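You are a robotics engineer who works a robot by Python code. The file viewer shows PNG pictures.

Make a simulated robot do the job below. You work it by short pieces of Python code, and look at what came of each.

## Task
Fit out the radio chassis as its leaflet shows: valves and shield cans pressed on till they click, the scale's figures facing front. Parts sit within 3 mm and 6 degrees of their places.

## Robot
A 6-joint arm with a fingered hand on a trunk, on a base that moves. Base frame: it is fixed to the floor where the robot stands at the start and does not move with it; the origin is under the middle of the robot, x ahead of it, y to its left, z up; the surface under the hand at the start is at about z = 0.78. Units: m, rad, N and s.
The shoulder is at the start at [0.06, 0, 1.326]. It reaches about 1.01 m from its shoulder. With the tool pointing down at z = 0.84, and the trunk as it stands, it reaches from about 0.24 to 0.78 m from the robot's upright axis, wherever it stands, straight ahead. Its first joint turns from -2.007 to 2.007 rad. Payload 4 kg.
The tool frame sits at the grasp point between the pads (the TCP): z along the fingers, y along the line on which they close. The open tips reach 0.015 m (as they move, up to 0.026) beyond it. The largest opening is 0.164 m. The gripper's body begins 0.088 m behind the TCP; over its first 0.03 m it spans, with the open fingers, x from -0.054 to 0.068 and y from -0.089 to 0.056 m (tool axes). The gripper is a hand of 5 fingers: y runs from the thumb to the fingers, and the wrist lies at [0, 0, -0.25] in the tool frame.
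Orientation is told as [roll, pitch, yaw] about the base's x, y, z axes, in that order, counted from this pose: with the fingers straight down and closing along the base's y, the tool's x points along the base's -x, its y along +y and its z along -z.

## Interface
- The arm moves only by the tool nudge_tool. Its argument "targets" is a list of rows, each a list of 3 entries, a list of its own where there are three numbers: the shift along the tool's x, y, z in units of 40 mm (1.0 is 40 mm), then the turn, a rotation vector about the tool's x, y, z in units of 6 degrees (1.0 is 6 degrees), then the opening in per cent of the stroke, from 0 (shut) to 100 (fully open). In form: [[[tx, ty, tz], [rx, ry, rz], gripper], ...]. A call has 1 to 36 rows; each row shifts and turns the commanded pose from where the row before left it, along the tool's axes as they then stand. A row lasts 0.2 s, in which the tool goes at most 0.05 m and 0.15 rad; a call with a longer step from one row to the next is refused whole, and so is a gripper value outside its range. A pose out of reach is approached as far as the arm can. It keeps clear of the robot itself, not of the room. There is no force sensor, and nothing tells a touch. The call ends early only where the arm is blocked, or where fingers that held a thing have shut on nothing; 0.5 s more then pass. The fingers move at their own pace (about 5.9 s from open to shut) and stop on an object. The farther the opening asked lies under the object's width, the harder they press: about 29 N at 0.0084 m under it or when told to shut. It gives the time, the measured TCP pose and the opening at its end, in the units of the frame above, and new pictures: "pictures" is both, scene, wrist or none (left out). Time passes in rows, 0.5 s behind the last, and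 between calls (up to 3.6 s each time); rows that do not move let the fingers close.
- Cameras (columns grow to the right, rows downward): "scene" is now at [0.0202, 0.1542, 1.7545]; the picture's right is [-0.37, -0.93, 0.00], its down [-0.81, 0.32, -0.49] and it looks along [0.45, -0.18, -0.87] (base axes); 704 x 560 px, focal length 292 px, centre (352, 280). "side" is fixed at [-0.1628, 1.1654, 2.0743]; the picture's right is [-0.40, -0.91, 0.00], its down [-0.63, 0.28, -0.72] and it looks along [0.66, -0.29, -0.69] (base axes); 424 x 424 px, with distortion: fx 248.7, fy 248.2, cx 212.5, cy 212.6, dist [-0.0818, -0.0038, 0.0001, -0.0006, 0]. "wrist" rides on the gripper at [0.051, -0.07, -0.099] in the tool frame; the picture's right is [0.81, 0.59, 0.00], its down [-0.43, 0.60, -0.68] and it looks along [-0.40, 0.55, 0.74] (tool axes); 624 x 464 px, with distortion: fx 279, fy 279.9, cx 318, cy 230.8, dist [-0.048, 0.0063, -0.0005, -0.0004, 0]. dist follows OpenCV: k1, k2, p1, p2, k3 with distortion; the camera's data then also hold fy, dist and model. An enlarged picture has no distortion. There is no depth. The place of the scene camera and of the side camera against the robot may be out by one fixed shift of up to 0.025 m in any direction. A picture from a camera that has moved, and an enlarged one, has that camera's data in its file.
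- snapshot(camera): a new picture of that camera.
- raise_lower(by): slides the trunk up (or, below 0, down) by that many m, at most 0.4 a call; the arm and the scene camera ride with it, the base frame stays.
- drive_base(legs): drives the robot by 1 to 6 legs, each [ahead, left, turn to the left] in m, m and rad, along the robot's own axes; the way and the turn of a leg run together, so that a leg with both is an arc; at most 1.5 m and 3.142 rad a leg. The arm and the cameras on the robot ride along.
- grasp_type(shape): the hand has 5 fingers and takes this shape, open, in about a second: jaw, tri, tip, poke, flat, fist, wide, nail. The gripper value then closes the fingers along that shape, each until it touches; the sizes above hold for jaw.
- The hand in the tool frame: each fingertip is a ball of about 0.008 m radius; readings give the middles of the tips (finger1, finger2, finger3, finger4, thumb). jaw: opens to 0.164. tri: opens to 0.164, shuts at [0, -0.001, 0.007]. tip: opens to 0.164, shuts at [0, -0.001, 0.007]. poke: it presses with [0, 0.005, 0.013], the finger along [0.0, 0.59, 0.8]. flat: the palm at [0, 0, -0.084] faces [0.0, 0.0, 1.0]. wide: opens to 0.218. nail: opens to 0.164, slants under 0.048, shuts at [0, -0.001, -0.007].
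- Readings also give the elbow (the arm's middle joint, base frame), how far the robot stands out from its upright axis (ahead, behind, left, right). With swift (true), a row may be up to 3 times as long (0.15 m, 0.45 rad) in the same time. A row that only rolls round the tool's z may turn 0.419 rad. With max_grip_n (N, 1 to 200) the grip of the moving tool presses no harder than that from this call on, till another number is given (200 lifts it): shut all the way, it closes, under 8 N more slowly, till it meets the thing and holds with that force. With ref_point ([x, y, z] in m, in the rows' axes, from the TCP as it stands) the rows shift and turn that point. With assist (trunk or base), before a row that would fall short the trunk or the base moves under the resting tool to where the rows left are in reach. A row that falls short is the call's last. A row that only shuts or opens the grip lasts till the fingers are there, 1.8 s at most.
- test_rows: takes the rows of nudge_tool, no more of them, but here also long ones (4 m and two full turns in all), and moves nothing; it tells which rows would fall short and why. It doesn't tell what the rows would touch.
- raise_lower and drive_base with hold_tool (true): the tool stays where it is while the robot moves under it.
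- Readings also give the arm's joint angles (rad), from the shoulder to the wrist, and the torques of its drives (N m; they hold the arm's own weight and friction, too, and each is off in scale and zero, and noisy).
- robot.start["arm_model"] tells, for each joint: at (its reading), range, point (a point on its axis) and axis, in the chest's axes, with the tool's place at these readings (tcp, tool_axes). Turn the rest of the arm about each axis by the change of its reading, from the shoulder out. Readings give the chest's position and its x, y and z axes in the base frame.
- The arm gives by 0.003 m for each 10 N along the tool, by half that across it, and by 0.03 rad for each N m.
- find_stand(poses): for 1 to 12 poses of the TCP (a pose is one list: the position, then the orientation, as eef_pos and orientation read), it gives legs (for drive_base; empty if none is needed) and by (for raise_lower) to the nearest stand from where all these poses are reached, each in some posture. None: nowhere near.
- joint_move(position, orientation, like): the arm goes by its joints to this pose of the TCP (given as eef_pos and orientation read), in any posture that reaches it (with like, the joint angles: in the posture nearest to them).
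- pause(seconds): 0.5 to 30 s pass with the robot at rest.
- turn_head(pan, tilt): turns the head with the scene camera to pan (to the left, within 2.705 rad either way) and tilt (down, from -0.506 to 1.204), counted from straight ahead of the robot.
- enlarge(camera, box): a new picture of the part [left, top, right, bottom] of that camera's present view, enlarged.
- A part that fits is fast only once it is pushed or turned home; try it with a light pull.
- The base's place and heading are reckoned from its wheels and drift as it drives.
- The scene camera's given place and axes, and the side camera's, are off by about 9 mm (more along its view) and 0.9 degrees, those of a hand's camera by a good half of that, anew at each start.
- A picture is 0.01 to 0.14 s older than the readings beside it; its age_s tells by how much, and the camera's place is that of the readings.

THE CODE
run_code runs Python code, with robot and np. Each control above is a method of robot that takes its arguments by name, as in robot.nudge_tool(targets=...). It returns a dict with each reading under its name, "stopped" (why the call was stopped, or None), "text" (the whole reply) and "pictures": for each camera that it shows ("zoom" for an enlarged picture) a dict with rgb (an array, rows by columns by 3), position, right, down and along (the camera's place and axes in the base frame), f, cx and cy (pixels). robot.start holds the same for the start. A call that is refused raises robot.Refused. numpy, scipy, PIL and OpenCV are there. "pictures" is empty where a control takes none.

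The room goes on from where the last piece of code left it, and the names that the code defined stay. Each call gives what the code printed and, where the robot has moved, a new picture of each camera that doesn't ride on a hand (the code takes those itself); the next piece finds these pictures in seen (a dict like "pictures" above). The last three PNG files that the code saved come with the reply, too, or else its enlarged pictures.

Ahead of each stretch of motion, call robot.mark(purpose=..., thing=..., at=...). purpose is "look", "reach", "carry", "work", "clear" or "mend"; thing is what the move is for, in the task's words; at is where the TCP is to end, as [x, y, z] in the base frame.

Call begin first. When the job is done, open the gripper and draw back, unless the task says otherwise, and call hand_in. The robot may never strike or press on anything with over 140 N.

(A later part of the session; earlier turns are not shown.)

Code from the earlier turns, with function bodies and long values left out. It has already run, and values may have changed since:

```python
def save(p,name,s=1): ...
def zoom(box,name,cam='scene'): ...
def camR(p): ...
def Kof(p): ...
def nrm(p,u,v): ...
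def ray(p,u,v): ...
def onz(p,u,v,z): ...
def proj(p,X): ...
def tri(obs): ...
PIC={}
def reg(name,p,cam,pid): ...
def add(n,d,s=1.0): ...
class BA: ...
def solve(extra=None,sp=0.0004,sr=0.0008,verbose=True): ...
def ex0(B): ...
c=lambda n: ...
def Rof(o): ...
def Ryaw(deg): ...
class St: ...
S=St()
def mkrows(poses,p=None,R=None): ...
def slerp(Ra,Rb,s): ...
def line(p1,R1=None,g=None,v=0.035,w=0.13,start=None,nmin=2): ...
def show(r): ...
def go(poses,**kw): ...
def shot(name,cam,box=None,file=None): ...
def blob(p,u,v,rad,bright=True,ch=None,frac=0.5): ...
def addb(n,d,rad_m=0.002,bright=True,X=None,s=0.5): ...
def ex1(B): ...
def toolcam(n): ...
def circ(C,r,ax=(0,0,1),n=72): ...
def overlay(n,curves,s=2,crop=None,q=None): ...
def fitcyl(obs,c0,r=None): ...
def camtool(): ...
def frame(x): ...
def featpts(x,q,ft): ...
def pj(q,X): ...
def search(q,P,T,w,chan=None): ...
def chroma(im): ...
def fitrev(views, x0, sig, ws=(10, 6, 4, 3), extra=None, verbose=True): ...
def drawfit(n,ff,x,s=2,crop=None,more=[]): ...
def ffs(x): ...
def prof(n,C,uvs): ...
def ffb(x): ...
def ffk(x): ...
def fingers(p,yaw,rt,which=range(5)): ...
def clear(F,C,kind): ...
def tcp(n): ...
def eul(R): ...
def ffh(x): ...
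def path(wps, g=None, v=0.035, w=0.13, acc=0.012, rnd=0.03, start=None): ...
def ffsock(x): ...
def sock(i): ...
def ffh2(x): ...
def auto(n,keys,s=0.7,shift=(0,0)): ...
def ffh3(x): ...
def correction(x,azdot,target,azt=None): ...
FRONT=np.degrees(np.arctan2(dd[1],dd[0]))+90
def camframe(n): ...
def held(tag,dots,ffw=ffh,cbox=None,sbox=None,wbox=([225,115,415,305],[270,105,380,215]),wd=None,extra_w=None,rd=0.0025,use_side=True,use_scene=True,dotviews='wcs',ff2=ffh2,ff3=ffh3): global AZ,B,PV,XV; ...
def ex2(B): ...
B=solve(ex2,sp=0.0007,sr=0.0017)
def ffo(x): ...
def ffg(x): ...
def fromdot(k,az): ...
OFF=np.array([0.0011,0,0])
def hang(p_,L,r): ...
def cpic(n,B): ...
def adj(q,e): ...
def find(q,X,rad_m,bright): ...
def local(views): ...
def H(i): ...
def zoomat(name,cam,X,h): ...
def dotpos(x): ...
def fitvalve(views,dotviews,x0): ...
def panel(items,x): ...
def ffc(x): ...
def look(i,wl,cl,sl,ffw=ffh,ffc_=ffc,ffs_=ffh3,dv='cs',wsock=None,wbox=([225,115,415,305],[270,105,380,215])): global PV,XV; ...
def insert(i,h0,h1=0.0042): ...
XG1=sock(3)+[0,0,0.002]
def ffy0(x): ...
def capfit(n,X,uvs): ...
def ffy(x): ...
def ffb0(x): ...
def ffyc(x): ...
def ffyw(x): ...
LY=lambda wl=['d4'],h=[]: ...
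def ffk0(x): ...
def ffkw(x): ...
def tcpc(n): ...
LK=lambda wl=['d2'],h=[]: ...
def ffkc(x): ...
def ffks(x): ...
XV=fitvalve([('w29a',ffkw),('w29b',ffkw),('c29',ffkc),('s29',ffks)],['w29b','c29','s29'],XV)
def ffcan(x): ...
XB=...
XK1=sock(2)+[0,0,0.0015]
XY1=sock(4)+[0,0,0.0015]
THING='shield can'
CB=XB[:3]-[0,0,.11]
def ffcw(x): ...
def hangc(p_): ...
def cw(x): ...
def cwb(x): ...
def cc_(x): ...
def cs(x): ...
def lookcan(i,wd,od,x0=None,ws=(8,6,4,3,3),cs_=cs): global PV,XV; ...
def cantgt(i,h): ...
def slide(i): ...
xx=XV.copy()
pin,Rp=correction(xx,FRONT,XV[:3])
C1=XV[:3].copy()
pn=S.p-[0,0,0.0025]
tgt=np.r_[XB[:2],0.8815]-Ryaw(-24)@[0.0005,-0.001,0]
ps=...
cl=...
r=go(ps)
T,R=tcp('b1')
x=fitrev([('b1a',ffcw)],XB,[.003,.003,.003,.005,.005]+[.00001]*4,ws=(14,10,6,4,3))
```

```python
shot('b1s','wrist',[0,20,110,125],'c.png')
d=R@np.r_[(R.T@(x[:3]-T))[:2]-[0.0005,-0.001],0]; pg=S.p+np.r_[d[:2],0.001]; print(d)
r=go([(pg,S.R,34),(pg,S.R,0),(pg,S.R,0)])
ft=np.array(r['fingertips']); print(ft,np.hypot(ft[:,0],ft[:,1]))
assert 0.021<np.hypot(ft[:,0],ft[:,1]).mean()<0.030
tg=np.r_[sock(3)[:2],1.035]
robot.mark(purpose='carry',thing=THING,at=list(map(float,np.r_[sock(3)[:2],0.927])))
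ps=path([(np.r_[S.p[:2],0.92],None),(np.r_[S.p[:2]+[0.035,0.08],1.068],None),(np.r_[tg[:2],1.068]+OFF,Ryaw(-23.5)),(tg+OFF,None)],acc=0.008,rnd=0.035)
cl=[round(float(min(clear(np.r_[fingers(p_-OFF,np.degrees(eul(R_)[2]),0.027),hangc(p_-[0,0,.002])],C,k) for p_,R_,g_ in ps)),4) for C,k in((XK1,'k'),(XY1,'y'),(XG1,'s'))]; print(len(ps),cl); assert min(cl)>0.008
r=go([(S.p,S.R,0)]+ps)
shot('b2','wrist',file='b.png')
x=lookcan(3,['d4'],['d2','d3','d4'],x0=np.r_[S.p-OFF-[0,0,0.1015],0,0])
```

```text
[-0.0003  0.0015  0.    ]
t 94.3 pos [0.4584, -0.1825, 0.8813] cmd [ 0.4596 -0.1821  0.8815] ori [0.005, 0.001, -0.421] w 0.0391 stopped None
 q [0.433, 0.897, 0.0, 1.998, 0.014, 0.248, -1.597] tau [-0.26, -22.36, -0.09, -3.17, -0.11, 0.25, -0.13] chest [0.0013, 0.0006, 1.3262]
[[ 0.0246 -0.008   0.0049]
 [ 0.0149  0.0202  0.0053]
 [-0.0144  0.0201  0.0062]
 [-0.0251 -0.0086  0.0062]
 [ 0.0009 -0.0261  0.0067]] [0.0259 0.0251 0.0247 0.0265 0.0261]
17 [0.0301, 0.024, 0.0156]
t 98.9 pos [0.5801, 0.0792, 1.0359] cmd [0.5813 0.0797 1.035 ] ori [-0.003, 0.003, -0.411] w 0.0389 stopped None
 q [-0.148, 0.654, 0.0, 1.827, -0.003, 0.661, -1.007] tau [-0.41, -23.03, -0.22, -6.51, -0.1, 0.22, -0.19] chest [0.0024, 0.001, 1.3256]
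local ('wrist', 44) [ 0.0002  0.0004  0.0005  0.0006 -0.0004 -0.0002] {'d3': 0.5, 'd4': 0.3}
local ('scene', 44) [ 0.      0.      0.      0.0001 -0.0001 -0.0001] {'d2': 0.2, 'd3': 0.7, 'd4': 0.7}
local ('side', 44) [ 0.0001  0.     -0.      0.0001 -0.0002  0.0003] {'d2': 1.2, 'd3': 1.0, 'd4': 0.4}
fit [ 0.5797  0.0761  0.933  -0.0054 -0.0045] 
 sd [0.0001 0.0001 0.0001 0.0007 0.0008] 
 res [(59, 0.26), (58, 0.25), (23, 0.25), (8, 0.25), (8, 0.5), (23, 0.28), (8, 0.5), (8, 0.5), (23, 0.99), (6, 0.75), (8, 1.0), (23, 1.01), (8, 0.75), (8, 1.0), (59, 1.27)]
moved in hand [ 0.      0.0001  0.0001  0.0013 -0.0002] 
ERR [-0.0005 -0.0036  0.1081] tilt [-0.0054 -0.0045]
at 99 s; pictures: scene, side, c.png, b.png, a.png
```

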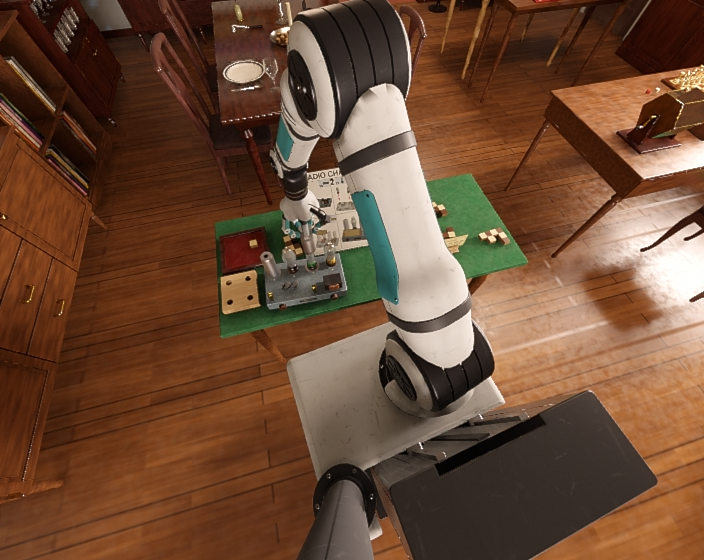

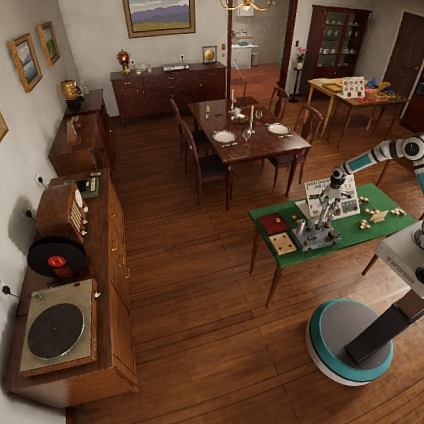

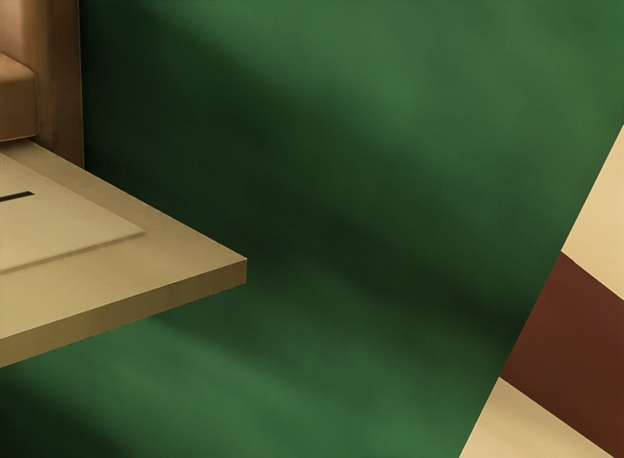

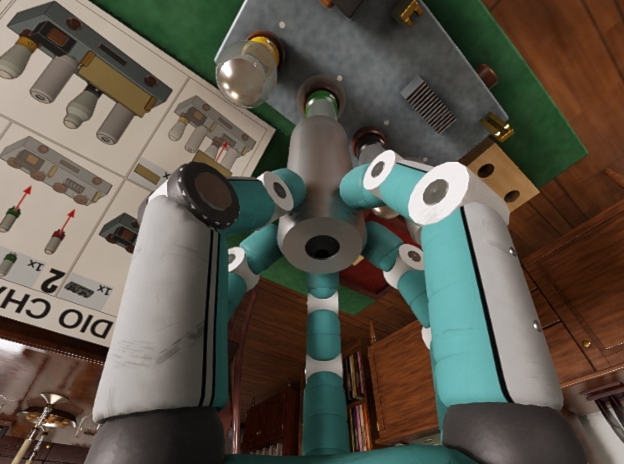

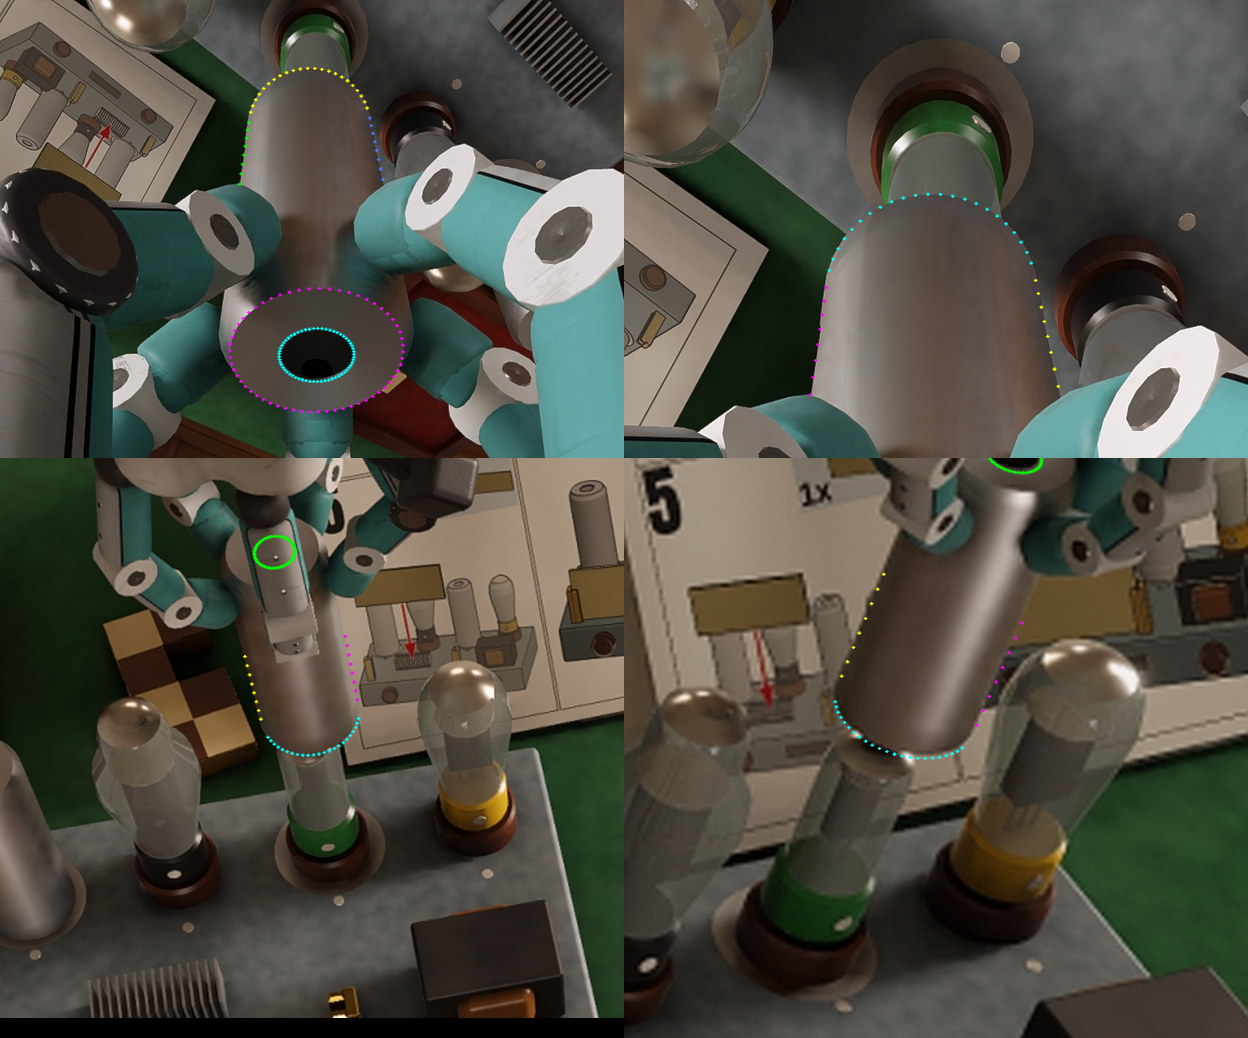

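```python
shot('b2r','wrist',[365,0,455,70],'b.png'); shot('b2l','wrist',[455,90,545,160],'c.png')
best=None
for dy in (-2,0,1,2,3,4,6):
    pa,Ra=correction(XV,FRONT-dy,cantgt(3,-0.002))
    cl=[round(float(clear(fingers(pa-OFF+[0,0,.001],np.degrees(eul(Ra)[2]),0.033),C,k)),4) for C,k in((XK1,'k'),(XY1,'y'))]; print(dy,cl)
    if best is None or min(cl)>best[0]: best=(min(cl),dy)
pa,Ra=correction(XV,FRONT-best[1],cantgt(3,0.102)); pb=pa-[0,0,0.102-0.021]
r=go(path([(pa,Ra),(pb,None)],v=0.014,acc=0.005,rnd=0.003))
x=lookcan(3,['d4'],['d2','d3','d4'])
```

```text
-2 [0.0007, 0.0075]
0 [0.0022, 0.0067]
1 [0.003, 0.0064]
2 [0.0038, 0.006]
3 [0.0046, 0.0057]
4 [0.0054, 0.0054]
6 [0.0071, 0.0049]
t 101.3 pos [0.5812, 0.0821, 0.9479] cmd [0.582  0.0833 0.9479] ori [0.001, 0.004, -0.339] w 0.0389 stopped None
 q [-0.154, 0.845, 0.0, 1.773, 0.003, 0.524, -1.08] tau [-0.31, -24.61, -0.12, -6.0, -0.09, 0.15, -0.2] chest [0.0026, 0.0011, 1.3256]
local ('wrist', 45) [ 0.0003 -0.0017 -0.0002 -0.0009 -0.0003 -0.0004] {'d3': 0.3, 'd4': 0.1}
local ('scene', 45) [ 0.      0.     -0.     -0.0001  0.      0.0002] {'d2': 1.1, 'd3': 0.4, 'd4': 0.6}
local ('side', 45) [ 0.0001  0.      0.      0.0001 -0.0002  0.0001] {'d2': 0.1, 'd3': 0.7, 'd4': 0.9}
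fit [ 0.5802  0.0801  0.8464 -0.0023 -0.0018] 
 sd [0.0001 0.0001 0.0001 0.0007 0.0007] 
 res [(59, 0.47), (57, 0.24), (23, 0.25), (8, 0.25), (8, 0.26), (22, 0.25), (8, 0.5), (8, 0.01), (23, 0.25), (8, 0.5), (8, 0.25), (23, 0.49), (8, 1.01), (8, 0.5), (59, 0.51)]
moved in hand [ 0.0001  0.0001 -0.0004 -0.0015  0.0021] 
ERR [0.0001 0.0003 0.0214] tilt [-0.0023 -0.0018]
at 101 s; pictures: scene, side, b.png, c.png, a.png
```

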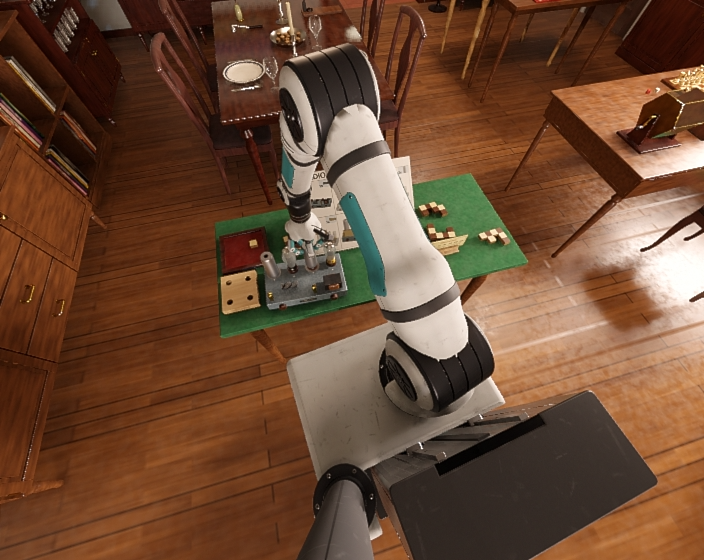

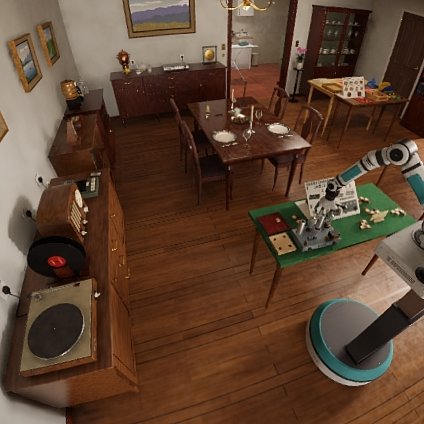

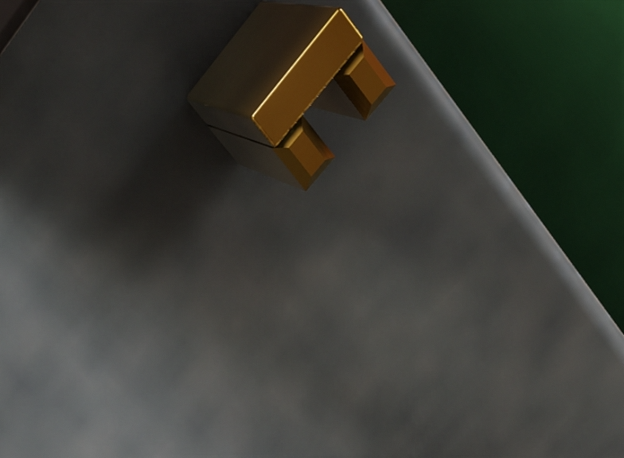

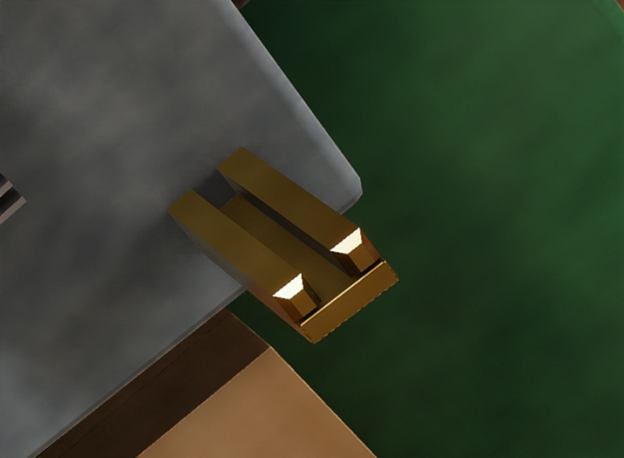

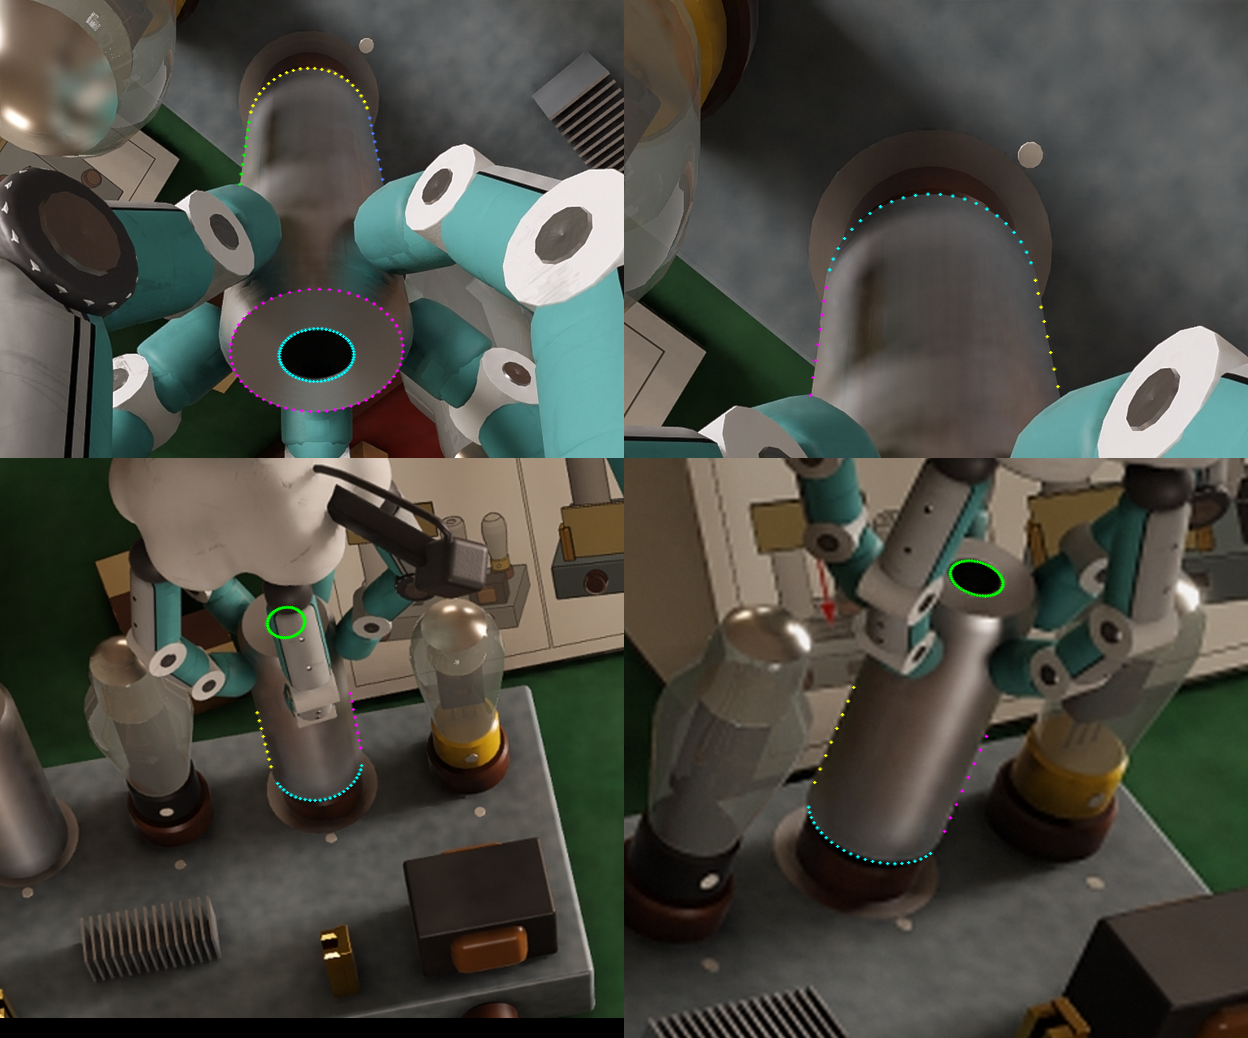

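```python
shot('b3','wrist',file='b.png'); shot('b3r','wrist',[410,0,520,82],'c.png')
r=slide(3)
x=lookcan(3,['d4'],['d2','d3','d4'])
assert x[2]-B.X['d1'][2]<0.0045 and r['joint torques'][1]<-22
pin=S.p.copy(); Rp=S.R.copy()
r=go([(pin-[0,0,d],Rp,0) for d in(0.002,0.005,0.008,0.011,0.015)])
x=lookcan(3,['d4'],['d2','d3','d4'])
```

```text
t 103.0 pos [0.5811, 0.0824, 0.9308] cmd [0.582  0.0831 0.9295] ori [0.006, 0.003, -0.339] w 0.0393 stopped None
 q [-0.15, 0.887, 0.0, 1.756, 0.019, 0.499, -1.098] tau [-0.55, -24.51, -0.27, -6.06, -0.21, 0.2, -0.15] chest [0.0027, 0.0011, 1.3256]
local ('wrist', 46) [-0.0003 -0.0006 -0.0003 -0.0005  0.0003  0.0002] {'d3': 0.3, 'd4': 0.1}
local ('scene', 46) [ 0.      0.0001 -0.0001  0.      0.      0.0001] {'d2': 0.9, 'd3': 1.0, 'd4': 0.2}
local ('side', 46) [ 0.      0.0001 -0.      0.0002 -0.0001  0.0001] {'d2': 0.1, 'd3': 1.1, 'd4': 1.0}
fit [0.5806 0.0803 0.829  0.0058 0.002 ] 
 sd [0.0001 0.0001 0.0001 0.0007 0.0007] 
 res [(59, 0.49), (57, 0.22), (22, 0.24), (8, 0.15), (8, 0.24), (20, 0.27), (8, 0.66), (8, 0.13), (23, 0.23), (8, 0.52), (8, 0.52), (23, 0.48), (8, 0.51), (8, 0.14), (59, 0.24)]
moved in hand [-0.0004 -0.0001  0.0001 -0.0006  0.0037] 
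ERR [0.0004 0.0005 0.004 ] tilt [0.0058 0.002 ]
t 104.4 pos [0.5812, 0.0818, 0.9251] cmd [0.582  0.0831 0.9145] ori [0.006, 0.003, -0.341] w 0.0403 stopped None
 q [-0.15, 0.908, 0.0, 1.742, 0.017, 0.492, -1.096] tau [-0.26, -14.91, -0.27, -2.86, -0.32, -1.05, -0.14] chest [-0.0002, 0.0006, 1.3264]
local ('wrist', 47) [ 0.0004  0.0012 -0.0006  0.0005 -0.0002  0.0001] {'d3': 0.3, 'd4': 0.3}
local ('scene', 47) [ 0.      0.     -0.      0.     -0.      0.0001] {'d2': 0.6, 'd3': 0.7, 'd4': 0.1}
local ('side', 47) [ 0.      0.     -0.      0.0001 -0.      0.0001] {'d2': 0.9, 'd3': 2.1, 'd4': 0.4}
fit [ 0.5802  0.0801  0.8243 -0.0028 -0.0004] 
 sd [0.0001 0.0001 0.0001 0.0007 0.0007] 
 res [(59, 0.48), (58, 0.25), (23, 0.27), (8, 0.24), (8, 0.27), (23, 0.28), (8, 0.48), (8, 0.22), (23, 0.76), (8, 0.38), (8, 0.25), (23, 0.51), (8, 0.26), (8, 0.0), (59, 0.49)]
moved in hand [-0.0002 -0.0002  0.0014 -0.0052 -0.0007] 
ERR [ 0.      0.0003 -0.0006] tilt [-0.0028 -0.0004]
at 104 s; pictures: scene, side, b.png, c.png, a.png
```

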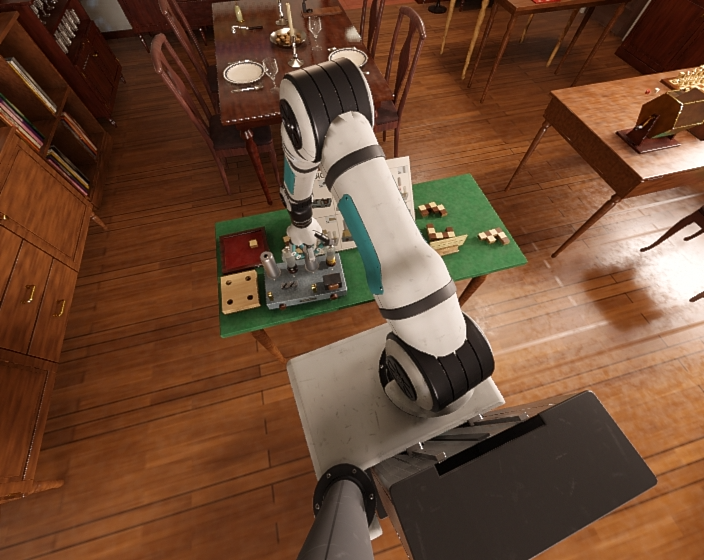

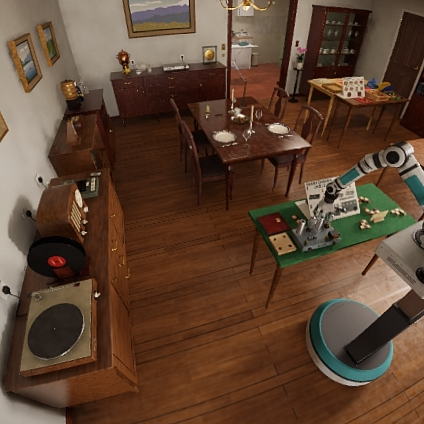

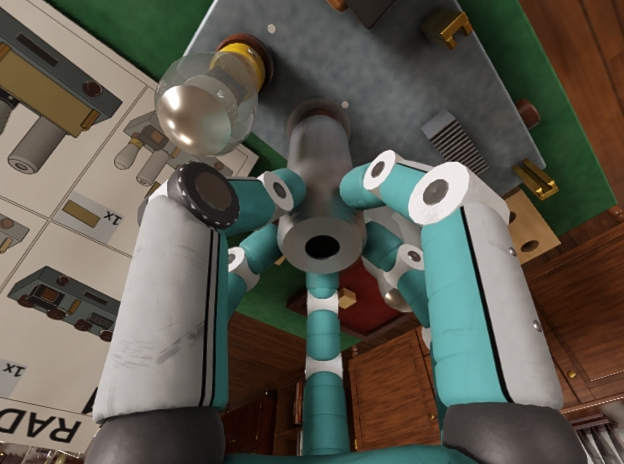

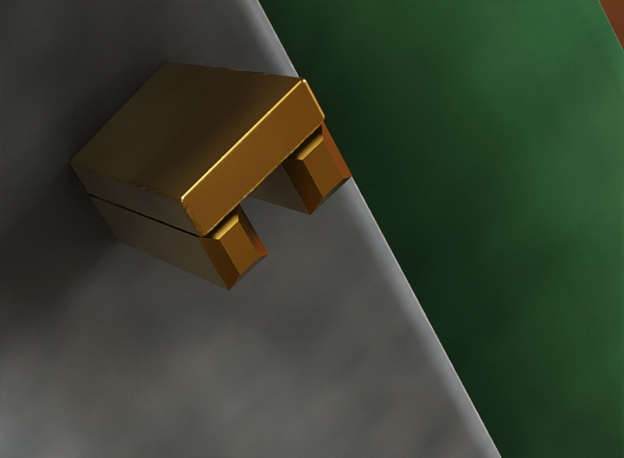

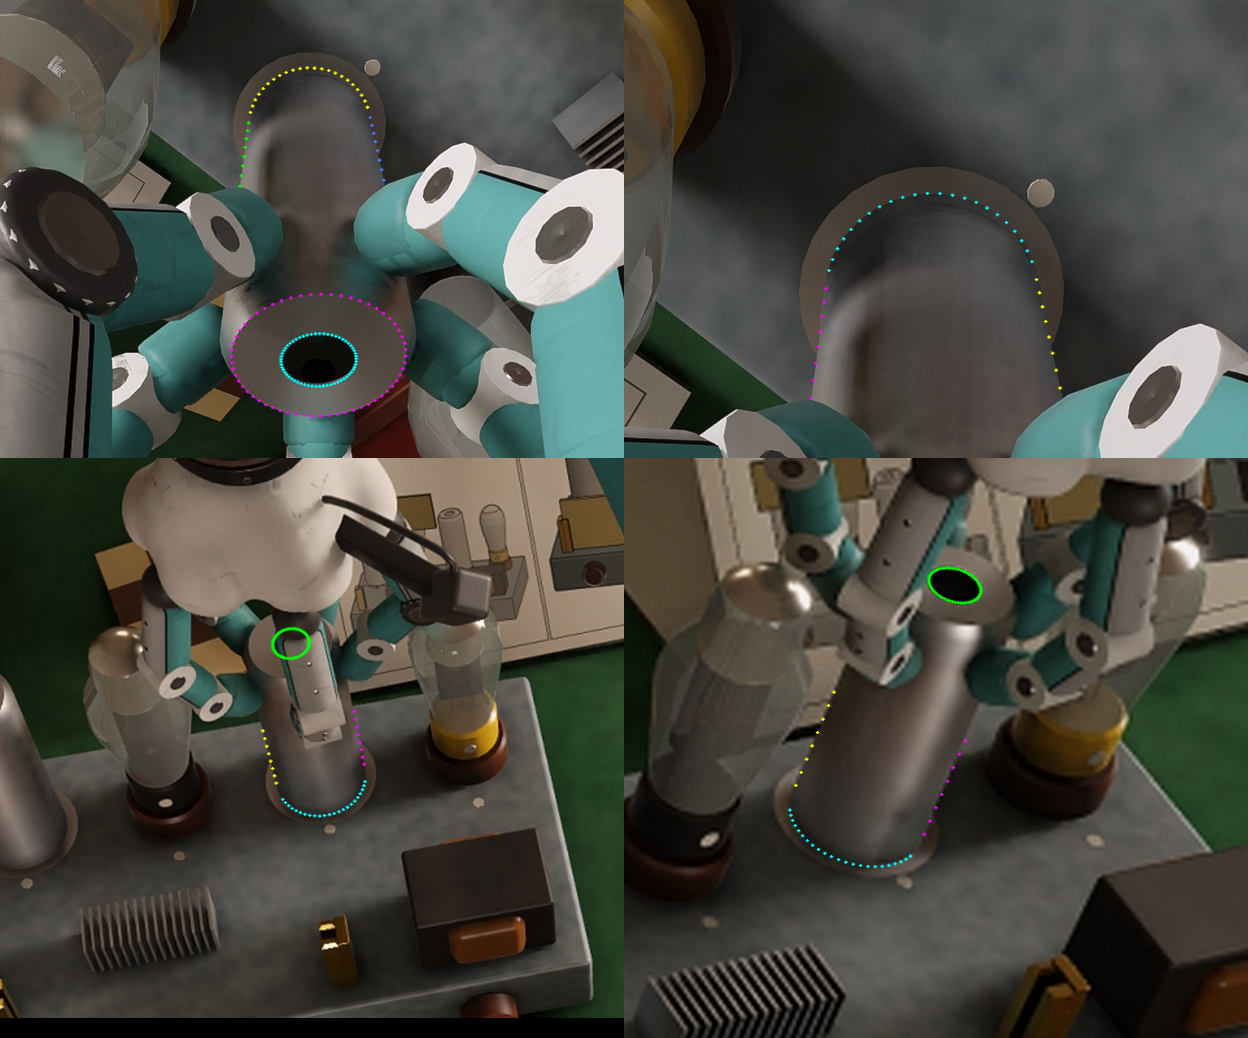

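```python
r=go([(pin-[0,0,d],Rp,0) for d in(0.011,0.007,0.004,0.0024)])
x=lookcan(3,['d4'],['d2','d3','d4']); C3=x[:3].copy()
shot('sc1','side',[358,200,392,234],'b.png'); shot('sc2','scene',[420,222,478,268],'c.png')
```

```text
t 105.5 pos [0.5808, 0.0822, 0.9258] cmd [0.582  0.0831 0.9271] ori [0.002, 0.01, -0.34] w 0.0395 stopped None
 q [-0.152, 0.897, 0.0, 1.751, 0.014, 0.497, -1.091] tau [-0.3, -29.74, -0.38, -7.78, -0.2, -0.19, -0.16] chest [0.0036, 0.002, 1.3252]
local ('wrist', 48) [-0.0013  0.0005 -0.0005  0.0003  0.0007 -0.0001] {'d3': 0.2, 'd4': 0.3}
local ('scene', 48) [ 0.0001  0.     -0.0001  0.     -0.0001  0.    ] {'d2': 0.8, 'd3': 0.8, 'd4': 0.5}
local ('side', 48) [ 0.      0.     -0.      0.0001 -0.0001  0.0001] {'d2': 0.1, 'd3': 1.2, 'd4': 0.9}
fit [ 0.5802  0.08    0.8242 -0.002  -0.0012] 
 sd [0.0001 0.0001 0.0001 0.0007 0.0007] 
 res [(59, 0.5), (55, 0.23), (21, 0.49), (8, 0.26), (8, 0.25), (23, 0.26), (8, 0.76), (8, 0.25), (23, 0.74), (8, 0.26), (8, 0.24), (23, 0.49), (8, 0.26), (8, 0.01), (59, 0.27)]
moved in hand [ 0.0007  0.0001 -0.0013  0.0028 -0.0064] 
ERR [ 0.0001  0.0003 -0.0007] tilt [-0.002  -0.0012]
at 106 s; pictures: scene, side, a.png, b.png, c.png
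```

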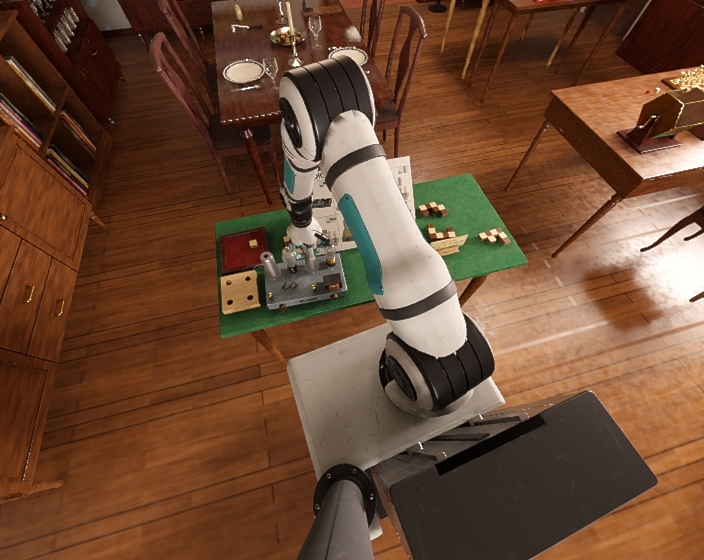

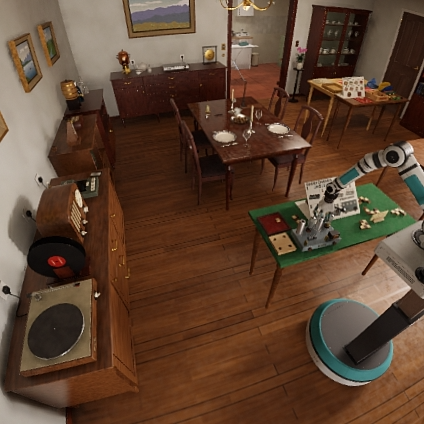

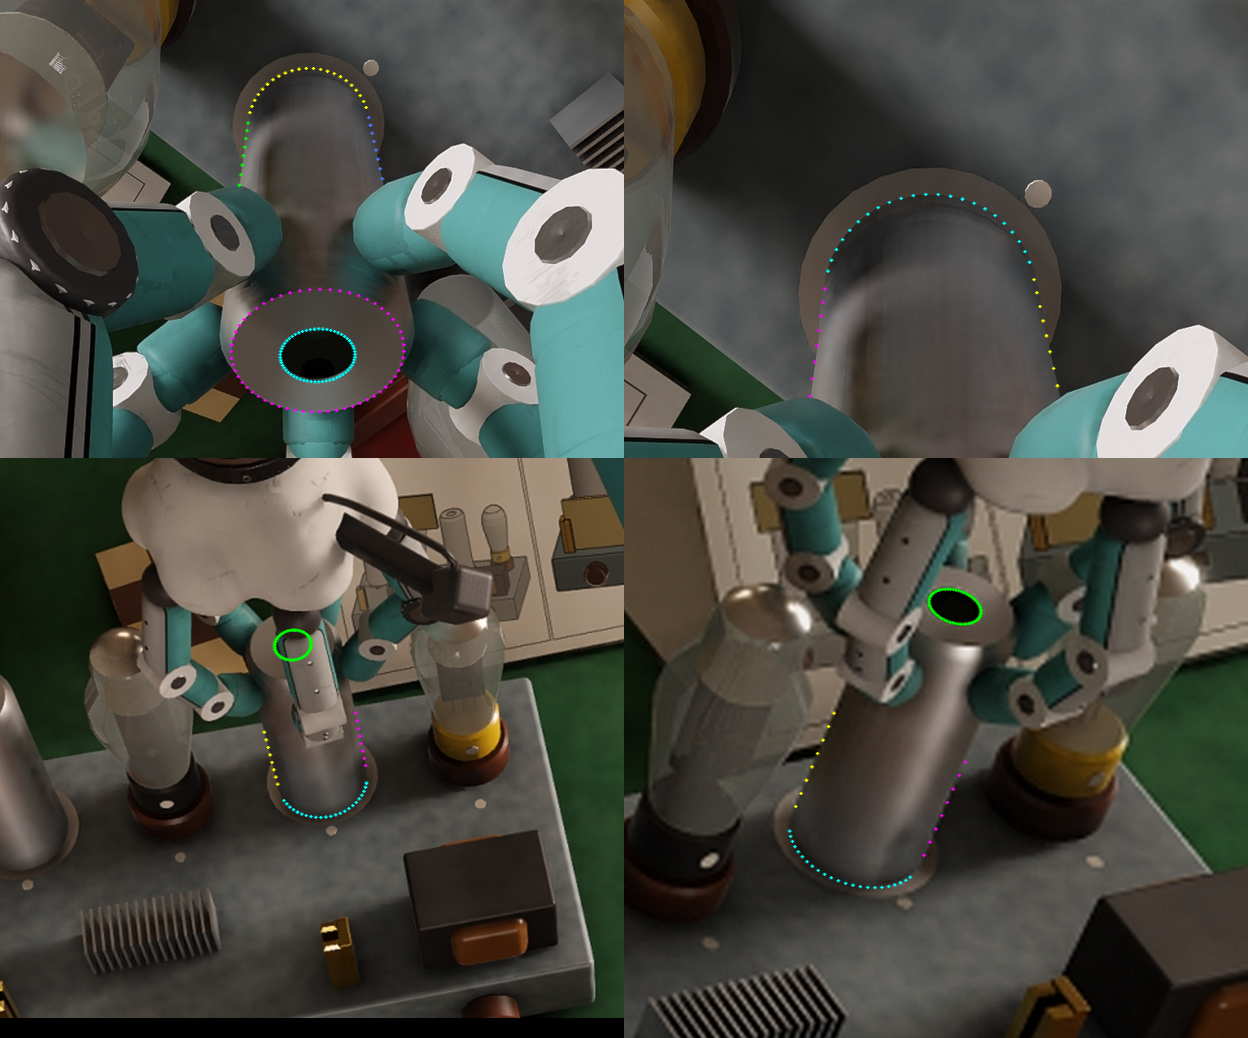

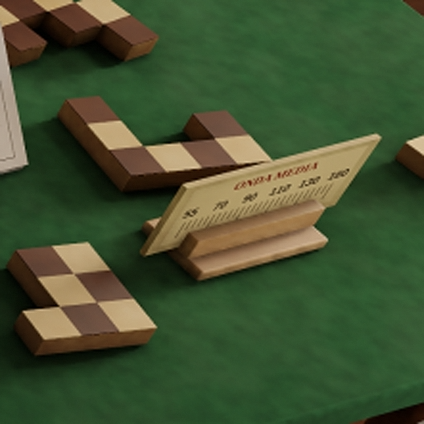

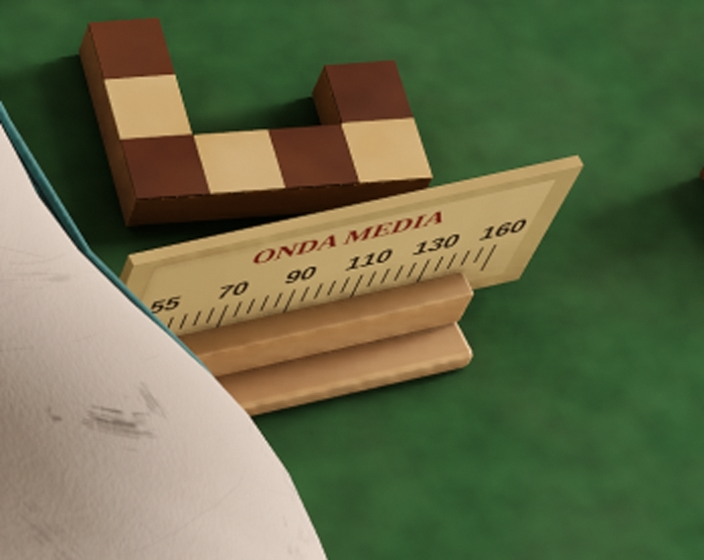

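```python
SC={}
for k,ob in {'TLf':[('c2s',134,266),('sc1',188,187),('b1s',247,259)],'TLb':[('c2s',130,255),('sc1',184,183),('b1s',246.5,283)],'TRf':[('c2s',583,166),('sc1',381,138)],'TRb':[('c2s',578,155),('sc1',376,134)],'BLf':[('c2s',91,376),('sc1',144,256)]}.items():
    SC[k],e=tri([(c(n),u,v) for n,u,v in ob]); print(k,SC[k],np.round(e,4))
zt=SC['TLf'][2]
TL=onz(c('c2s'),132,260.5,zt); TR=onz(c('c2s'),580.5,160.5,zt); print(TL,TR,np.linalg.norm(TL-TR),np.degrees(np.arctan2(*(TL-TR)[1::-1])))
a=np.radians(FRONT); EF=np.array([np.cos(a),np.sin(a),0]); EL=np.array([np.sin(a),-np.cos(a),0]); O=np.r_[sock(1)[:2],0.824]
ch=lambda X:np.array([(X-O)@EF,(X-O)@EL,X[2]-O[2]])
print(EF,EL)
for nm,n1,u1,n2,u2 in [('R','b3r',[(229,290),(268,253),(310,214),(351,176),(202,237),(325,119),(181,200),(304,79)],'b2r',[(306,190),(334,156),(365,120),(395,85),(275,147),(363,39),(253,118),(342,9)]),
 ('L','k2p',[(283,314),(324,277),(368,239),(412,204),(324,353),(449,252),(343,377),(468,278),(122,211),(154,179),(189,147),(223,115)],'b2l',[(272,296),(301,273),(330,250),(360,227),(301,326),(385,262),(314,343),(398,280),(167,210),(191,189),(217,168),(242,146)])]:
    for a_,b_ in zip(u1,u2):
        X,e=tri([(c(n1),*a_),(c(n2),*b_)]); print(nm,ch(X),round(e[0],4))
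print([ch(onz(c('k2p'),*uv,0.824)) for uv in[(154,179),(189,147)]],[ch(onz(c('b3r'),*uv,0.824)) for uv in[(70,163),(165,62)]])
```

```text
TLf [ 0.4831 -0.3414  0.8539] [0.0158 0.0121 0.0271]
TLb [ 0.4877 -0.3435  0.852 ] [0.0159 0.0124 0.0277]
TRf [ 0.482  -0.5121  0.8468] [0.0001 0.0001]
TRb [ 0.4863 -0.5133  0.8463] [0.0003 0.0003]
BLf [ 0.499  -0.3627  0.7859] [0.0002 0.0002]
[ 0.4972 -0.3579  0.8539] [ 0.4804 -0.5073  0.8539] 0.150282997330979 83.59506899512007
[-0.9866  0.1629  0.    ] [0.1629 0.9866 0.    ]
R [ 0.0971 -0.13    0.0409] 0.0
R [ 0.1015 -0.1302  0.0413] 0.0001
R [ 0.1063 -0.1301  0.041 ] 0.0001
R [ 0.1108 -0.13    0.0409] 0.0001
R [ 0.0972 -0.1369  0.0419] 0.0001
R [ 0.1107 -0.1372  0.0427] 0.0001
R [ 0.0974 -0.1413  0.0415] 0.0001
R [ 0.1111 -0.1411  0.0411] 0.0001
L [0.0963 0.0026 0.0456] 0.0003
L [0.1013 0.0044 0.0431] 0.0002
L [0.1058 0.0033 0.0444] 0.0002
L [0.1107 0.0051 0.0422] 0.0002
L [0.0967 0.0102 0.0462] 0.0002
L [0.1102 0.0114 0.0448] 0.0001
L [0.0965 0.0137 0.0472] 0.0002
L [0.1101 0.0153 0.0454] 0.0001
L [ 0.0975  0.0096 -0.0017] 0.0003
L [0.1017 0.0068 0.0022] 0.0003
L [0.1062 0.0057 0.004 ] 0.0002
L [0.1109 0.0064 0.0027] 0.0003
[array([0.1022, 0.0085, 0.    ]), array([0.107 , 0.0085, 0.    ])] [array([ 0.0975, -0.1408,  0.    ]), array([ 0.1111, -0.141 ,  0.    ])]
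at 106 s; pictures: none, as the robot has not moved
```

```python
print(onz(c('b1'),51,78,0.847),onz(c('b1s'),247,259,0.847),tri([(c('c2s'),134,266),(c('sc1'),188,187)]))
print({k:v for k,v in PIC['b1s'][0].items() if k!='rgb'},PIC['b1s'][1:],PIC['b1'][0]['position'])
X=tri([(c('c2s'),134,266),(c('sc1'),188,187)])[0]; print(proj(c('b1'),X),proj(c('b1s'),X))
print(tri([(c('b1'),150,36),(c('zcan'),620,321),(c('sc1'),156,326)]))
```

```text
[ 0.461 -0.32   0.847] [ 0.4613 -0.3202  0.847 ] (array([ 0.4975, -0.3598,  0.8502]), [0.0002612552909373536, 0.00026125529093767836])
{'position': array([ 0.384 , -0.2295,  0.9787]), 'right': array([-0.4971,  0.8677,  0.0022]), 'down': array([0.6373, 0.3634, 0.6796]), 'along': array([ 0.5888,  0.3392, -0.7336]), 'f': 1088.6, 'cx': 1347.1, 'cy': 882.8, 'age_s': 0.017} ('wrist', 42) [ 0.384  -0.2295  0.9787]
[-44.5785 112.9381] [-177.7731  389.6521]
(array([ 0.4431, -0.3035,  0.8001]), [0.0028453595570603696, 0.0024597620344193587, 0.0018116928183739243])
at 106 s; pictures: none, as the robot has not moved
```

```python
BL=tri([(c('c2s'),91,376),(c('sc1'),144,256),(c('b1s'),247,259)]); print(BL)
zt=0.8475
TL=onz(c('c2s'),132,260.5,zt); TR=onz(c('c2s'),580.5,160.5,zt); SM=(TL+TR)/2; SYAW=np.degrees(np.arctan2(*(TL-TR)[1::-1]))-180; print(SM,SYAW,np.linalg.norm(TL-TR))
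robot.mark(purpose='clear',thing=THING,at=[0.575,0.05,1.0])
pn=S.p-[0,0,0.003]
r=go([(pn,S.R,0),(pn,S.R,32)])
assert r['grip_width']>0.049
r=go(path([(np.r_[S.p[:2],0.995],None),(np.array([0.575,0.05,1.0]),Ryaw(-25))],acc=0.008,rnd=0.018))
THING='scale'
tgt=np.r_[SM[:2],0.839]-Ryaw(SYAW)@[0,-0.001,0]
robot.mark(purpose='reach',thing=THING,at=list(map(float,tgt)))
r=robot.grasp_type(shape='tri'); print(r['text']); S.g=100
```

```text
(array([ 0.4984, -0.361 ,  0.7871]), [0.0008985345041001127, 0.00027128683698523565, 0.0010549775277868326])
[ 0.4923 -0.4369  0.8475] -96.40493100487993 0.15137259036320244
t 107.0 pos [0.5803, 0.0811, 0.9251] cmd [0.582  0.0831 0.9241] ori [0.004, 0.009, -0.34] w 0.0548 stopped None
 q [-0.152, 0.901, 0.0, 1.749, 0.016, 0.494, -1.093] tau [-0.88, -24.96, -0.4, -5.22, -0.16, 0.21, -0.15] chest [0.0032, 0.0019, 1.3255]
t 108.9 pos [0.5741, 0.0491, 1.0009] cmd [0.575 0.05  1.   ] ori [0.005, 0.004, -0.433] w 0.0545 stopped None
 q [-0.091, 0.707, 0.0, 1.852, 0.012, 0.583, -1.058] tau [-0.58, -22.74, -0.44, -5.89, -0.18, 0.28, -0.16] chest [0.0025, 0.001, 1.3262]
time: 109.8
eef_pos: [0.574, 0.0493, 1.0007]
orientation: [0.002, 0.004, -0.43]
grip_width: 0.1565
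shape: tri
fingertips: [[0.1038, -0.0342, -0.0034], [0.0535, 0.0723, 0.0069], [-0.052, 0.0708, 0.007], [-0.1044, -0.0341, -0.0041], [-0.0002, -0.0889, 0.0059]]
joint angles: [-0.091, 0.707, 0.0, 1.85, 0.01, 0.583, -1.056]
joint torques: [-0.31, -22.78, -0.32, -5.87, -0.07, 0.25, -0.2]
elbow: [0.3171, 0.0244, 1.5684]
trunk travel left (down, up): [-0.854, 0.136]
robot x, y, heading: [0.0007, 0.0025, -0.008]
stands out: [0.667, 0.308, 0.308, 0.308]
chest position: [0.0025, 0.0011, 1.3262]
chest axes: [[1.0, 0.0, -0.0017], [0.0, 1.0, -0.001], [0.0017, 0.001, 1.0]]
head pan, tilt: [-0.379, 1.061]
at 110 s; pictures: scene, side
```

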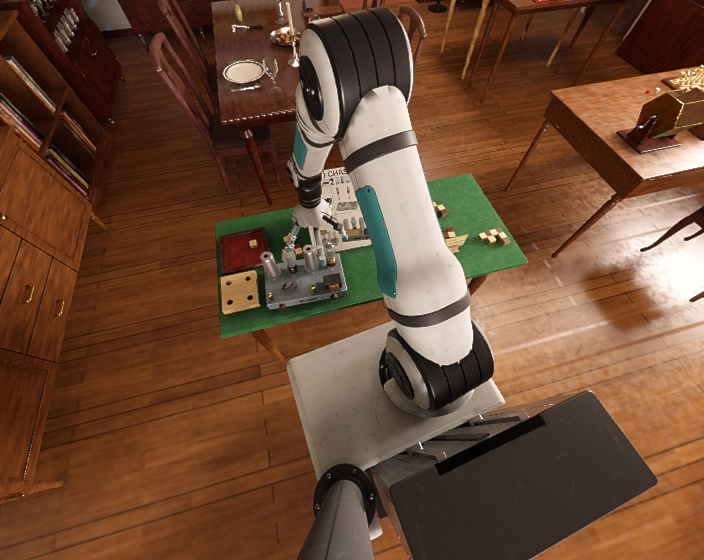

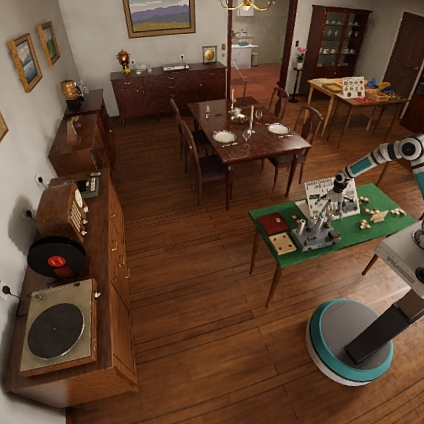

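```python
OF2=np.array([0.0,0.002,-0.0005])
ps=path([(np.array([0.545,-0.12,0.995]),Ryaw(-52)),(np.r_[tgt[:2],0.93]+OF2,Ryaw(SYAW)),(tgt+OF2,None)],acc=0.008,rnd=0.035,g=18)
print(len(ps),robot.test_rows(targets=mkrows(ps))['text'][:300])
r=go(ps); print(r['fingertips'])
p=shot('p1','wrist',file='a.png'); T,R=tcp('p1'); print(T,eul(R),tgt)
zoomat('p1s','side',SM,22); save(PIC['p1s'][0],'b.png',2)
p=shot('p1a','wrist',[215,60,505,300]); save(p,'c.png',2)
```

```text
21 every row is in reach
fingertips at the last pose, as now bent (base frame): [[0.469, -0.326, 0.846], [0.571, -0.391, 0.833], [0.558, -0.496, 0.833], [0.446, -0.538, 0.846], [0.403, -0.425, 0.833]]
t 115.4 pos [0.4933, -0.4353, 0.8398] cmd [ 0.4933 -0.435   0.8385] ori [0.0, 0.002, -1.682] w 0.0303 stopped None
 q [0.791, 1.255, 0.0, 1.271, 0.003, 0.618, -0.682] tau [-0.38, -28.43, -0.31, -6.54, -0.11, 0.35, -0.19] chest [0.0016, -0.0011, 1.3253]
[[0.1112, -0.0349, -0.009], [0.0129, 0.0182, 0.0061], [-0.0132, 0.0184, 0.0058], [-0.112, -0.0375, -0.0111], [-0.0001, -0.0227, 0.0071]]
[ 0.494  -0.4371  0.8393] [ 0.0024  0.001  -1.6812] [ 0.4933 -0.437   0.839 ]
at 115 s; pictures: scene, side, a.png, b.png, c.png
```

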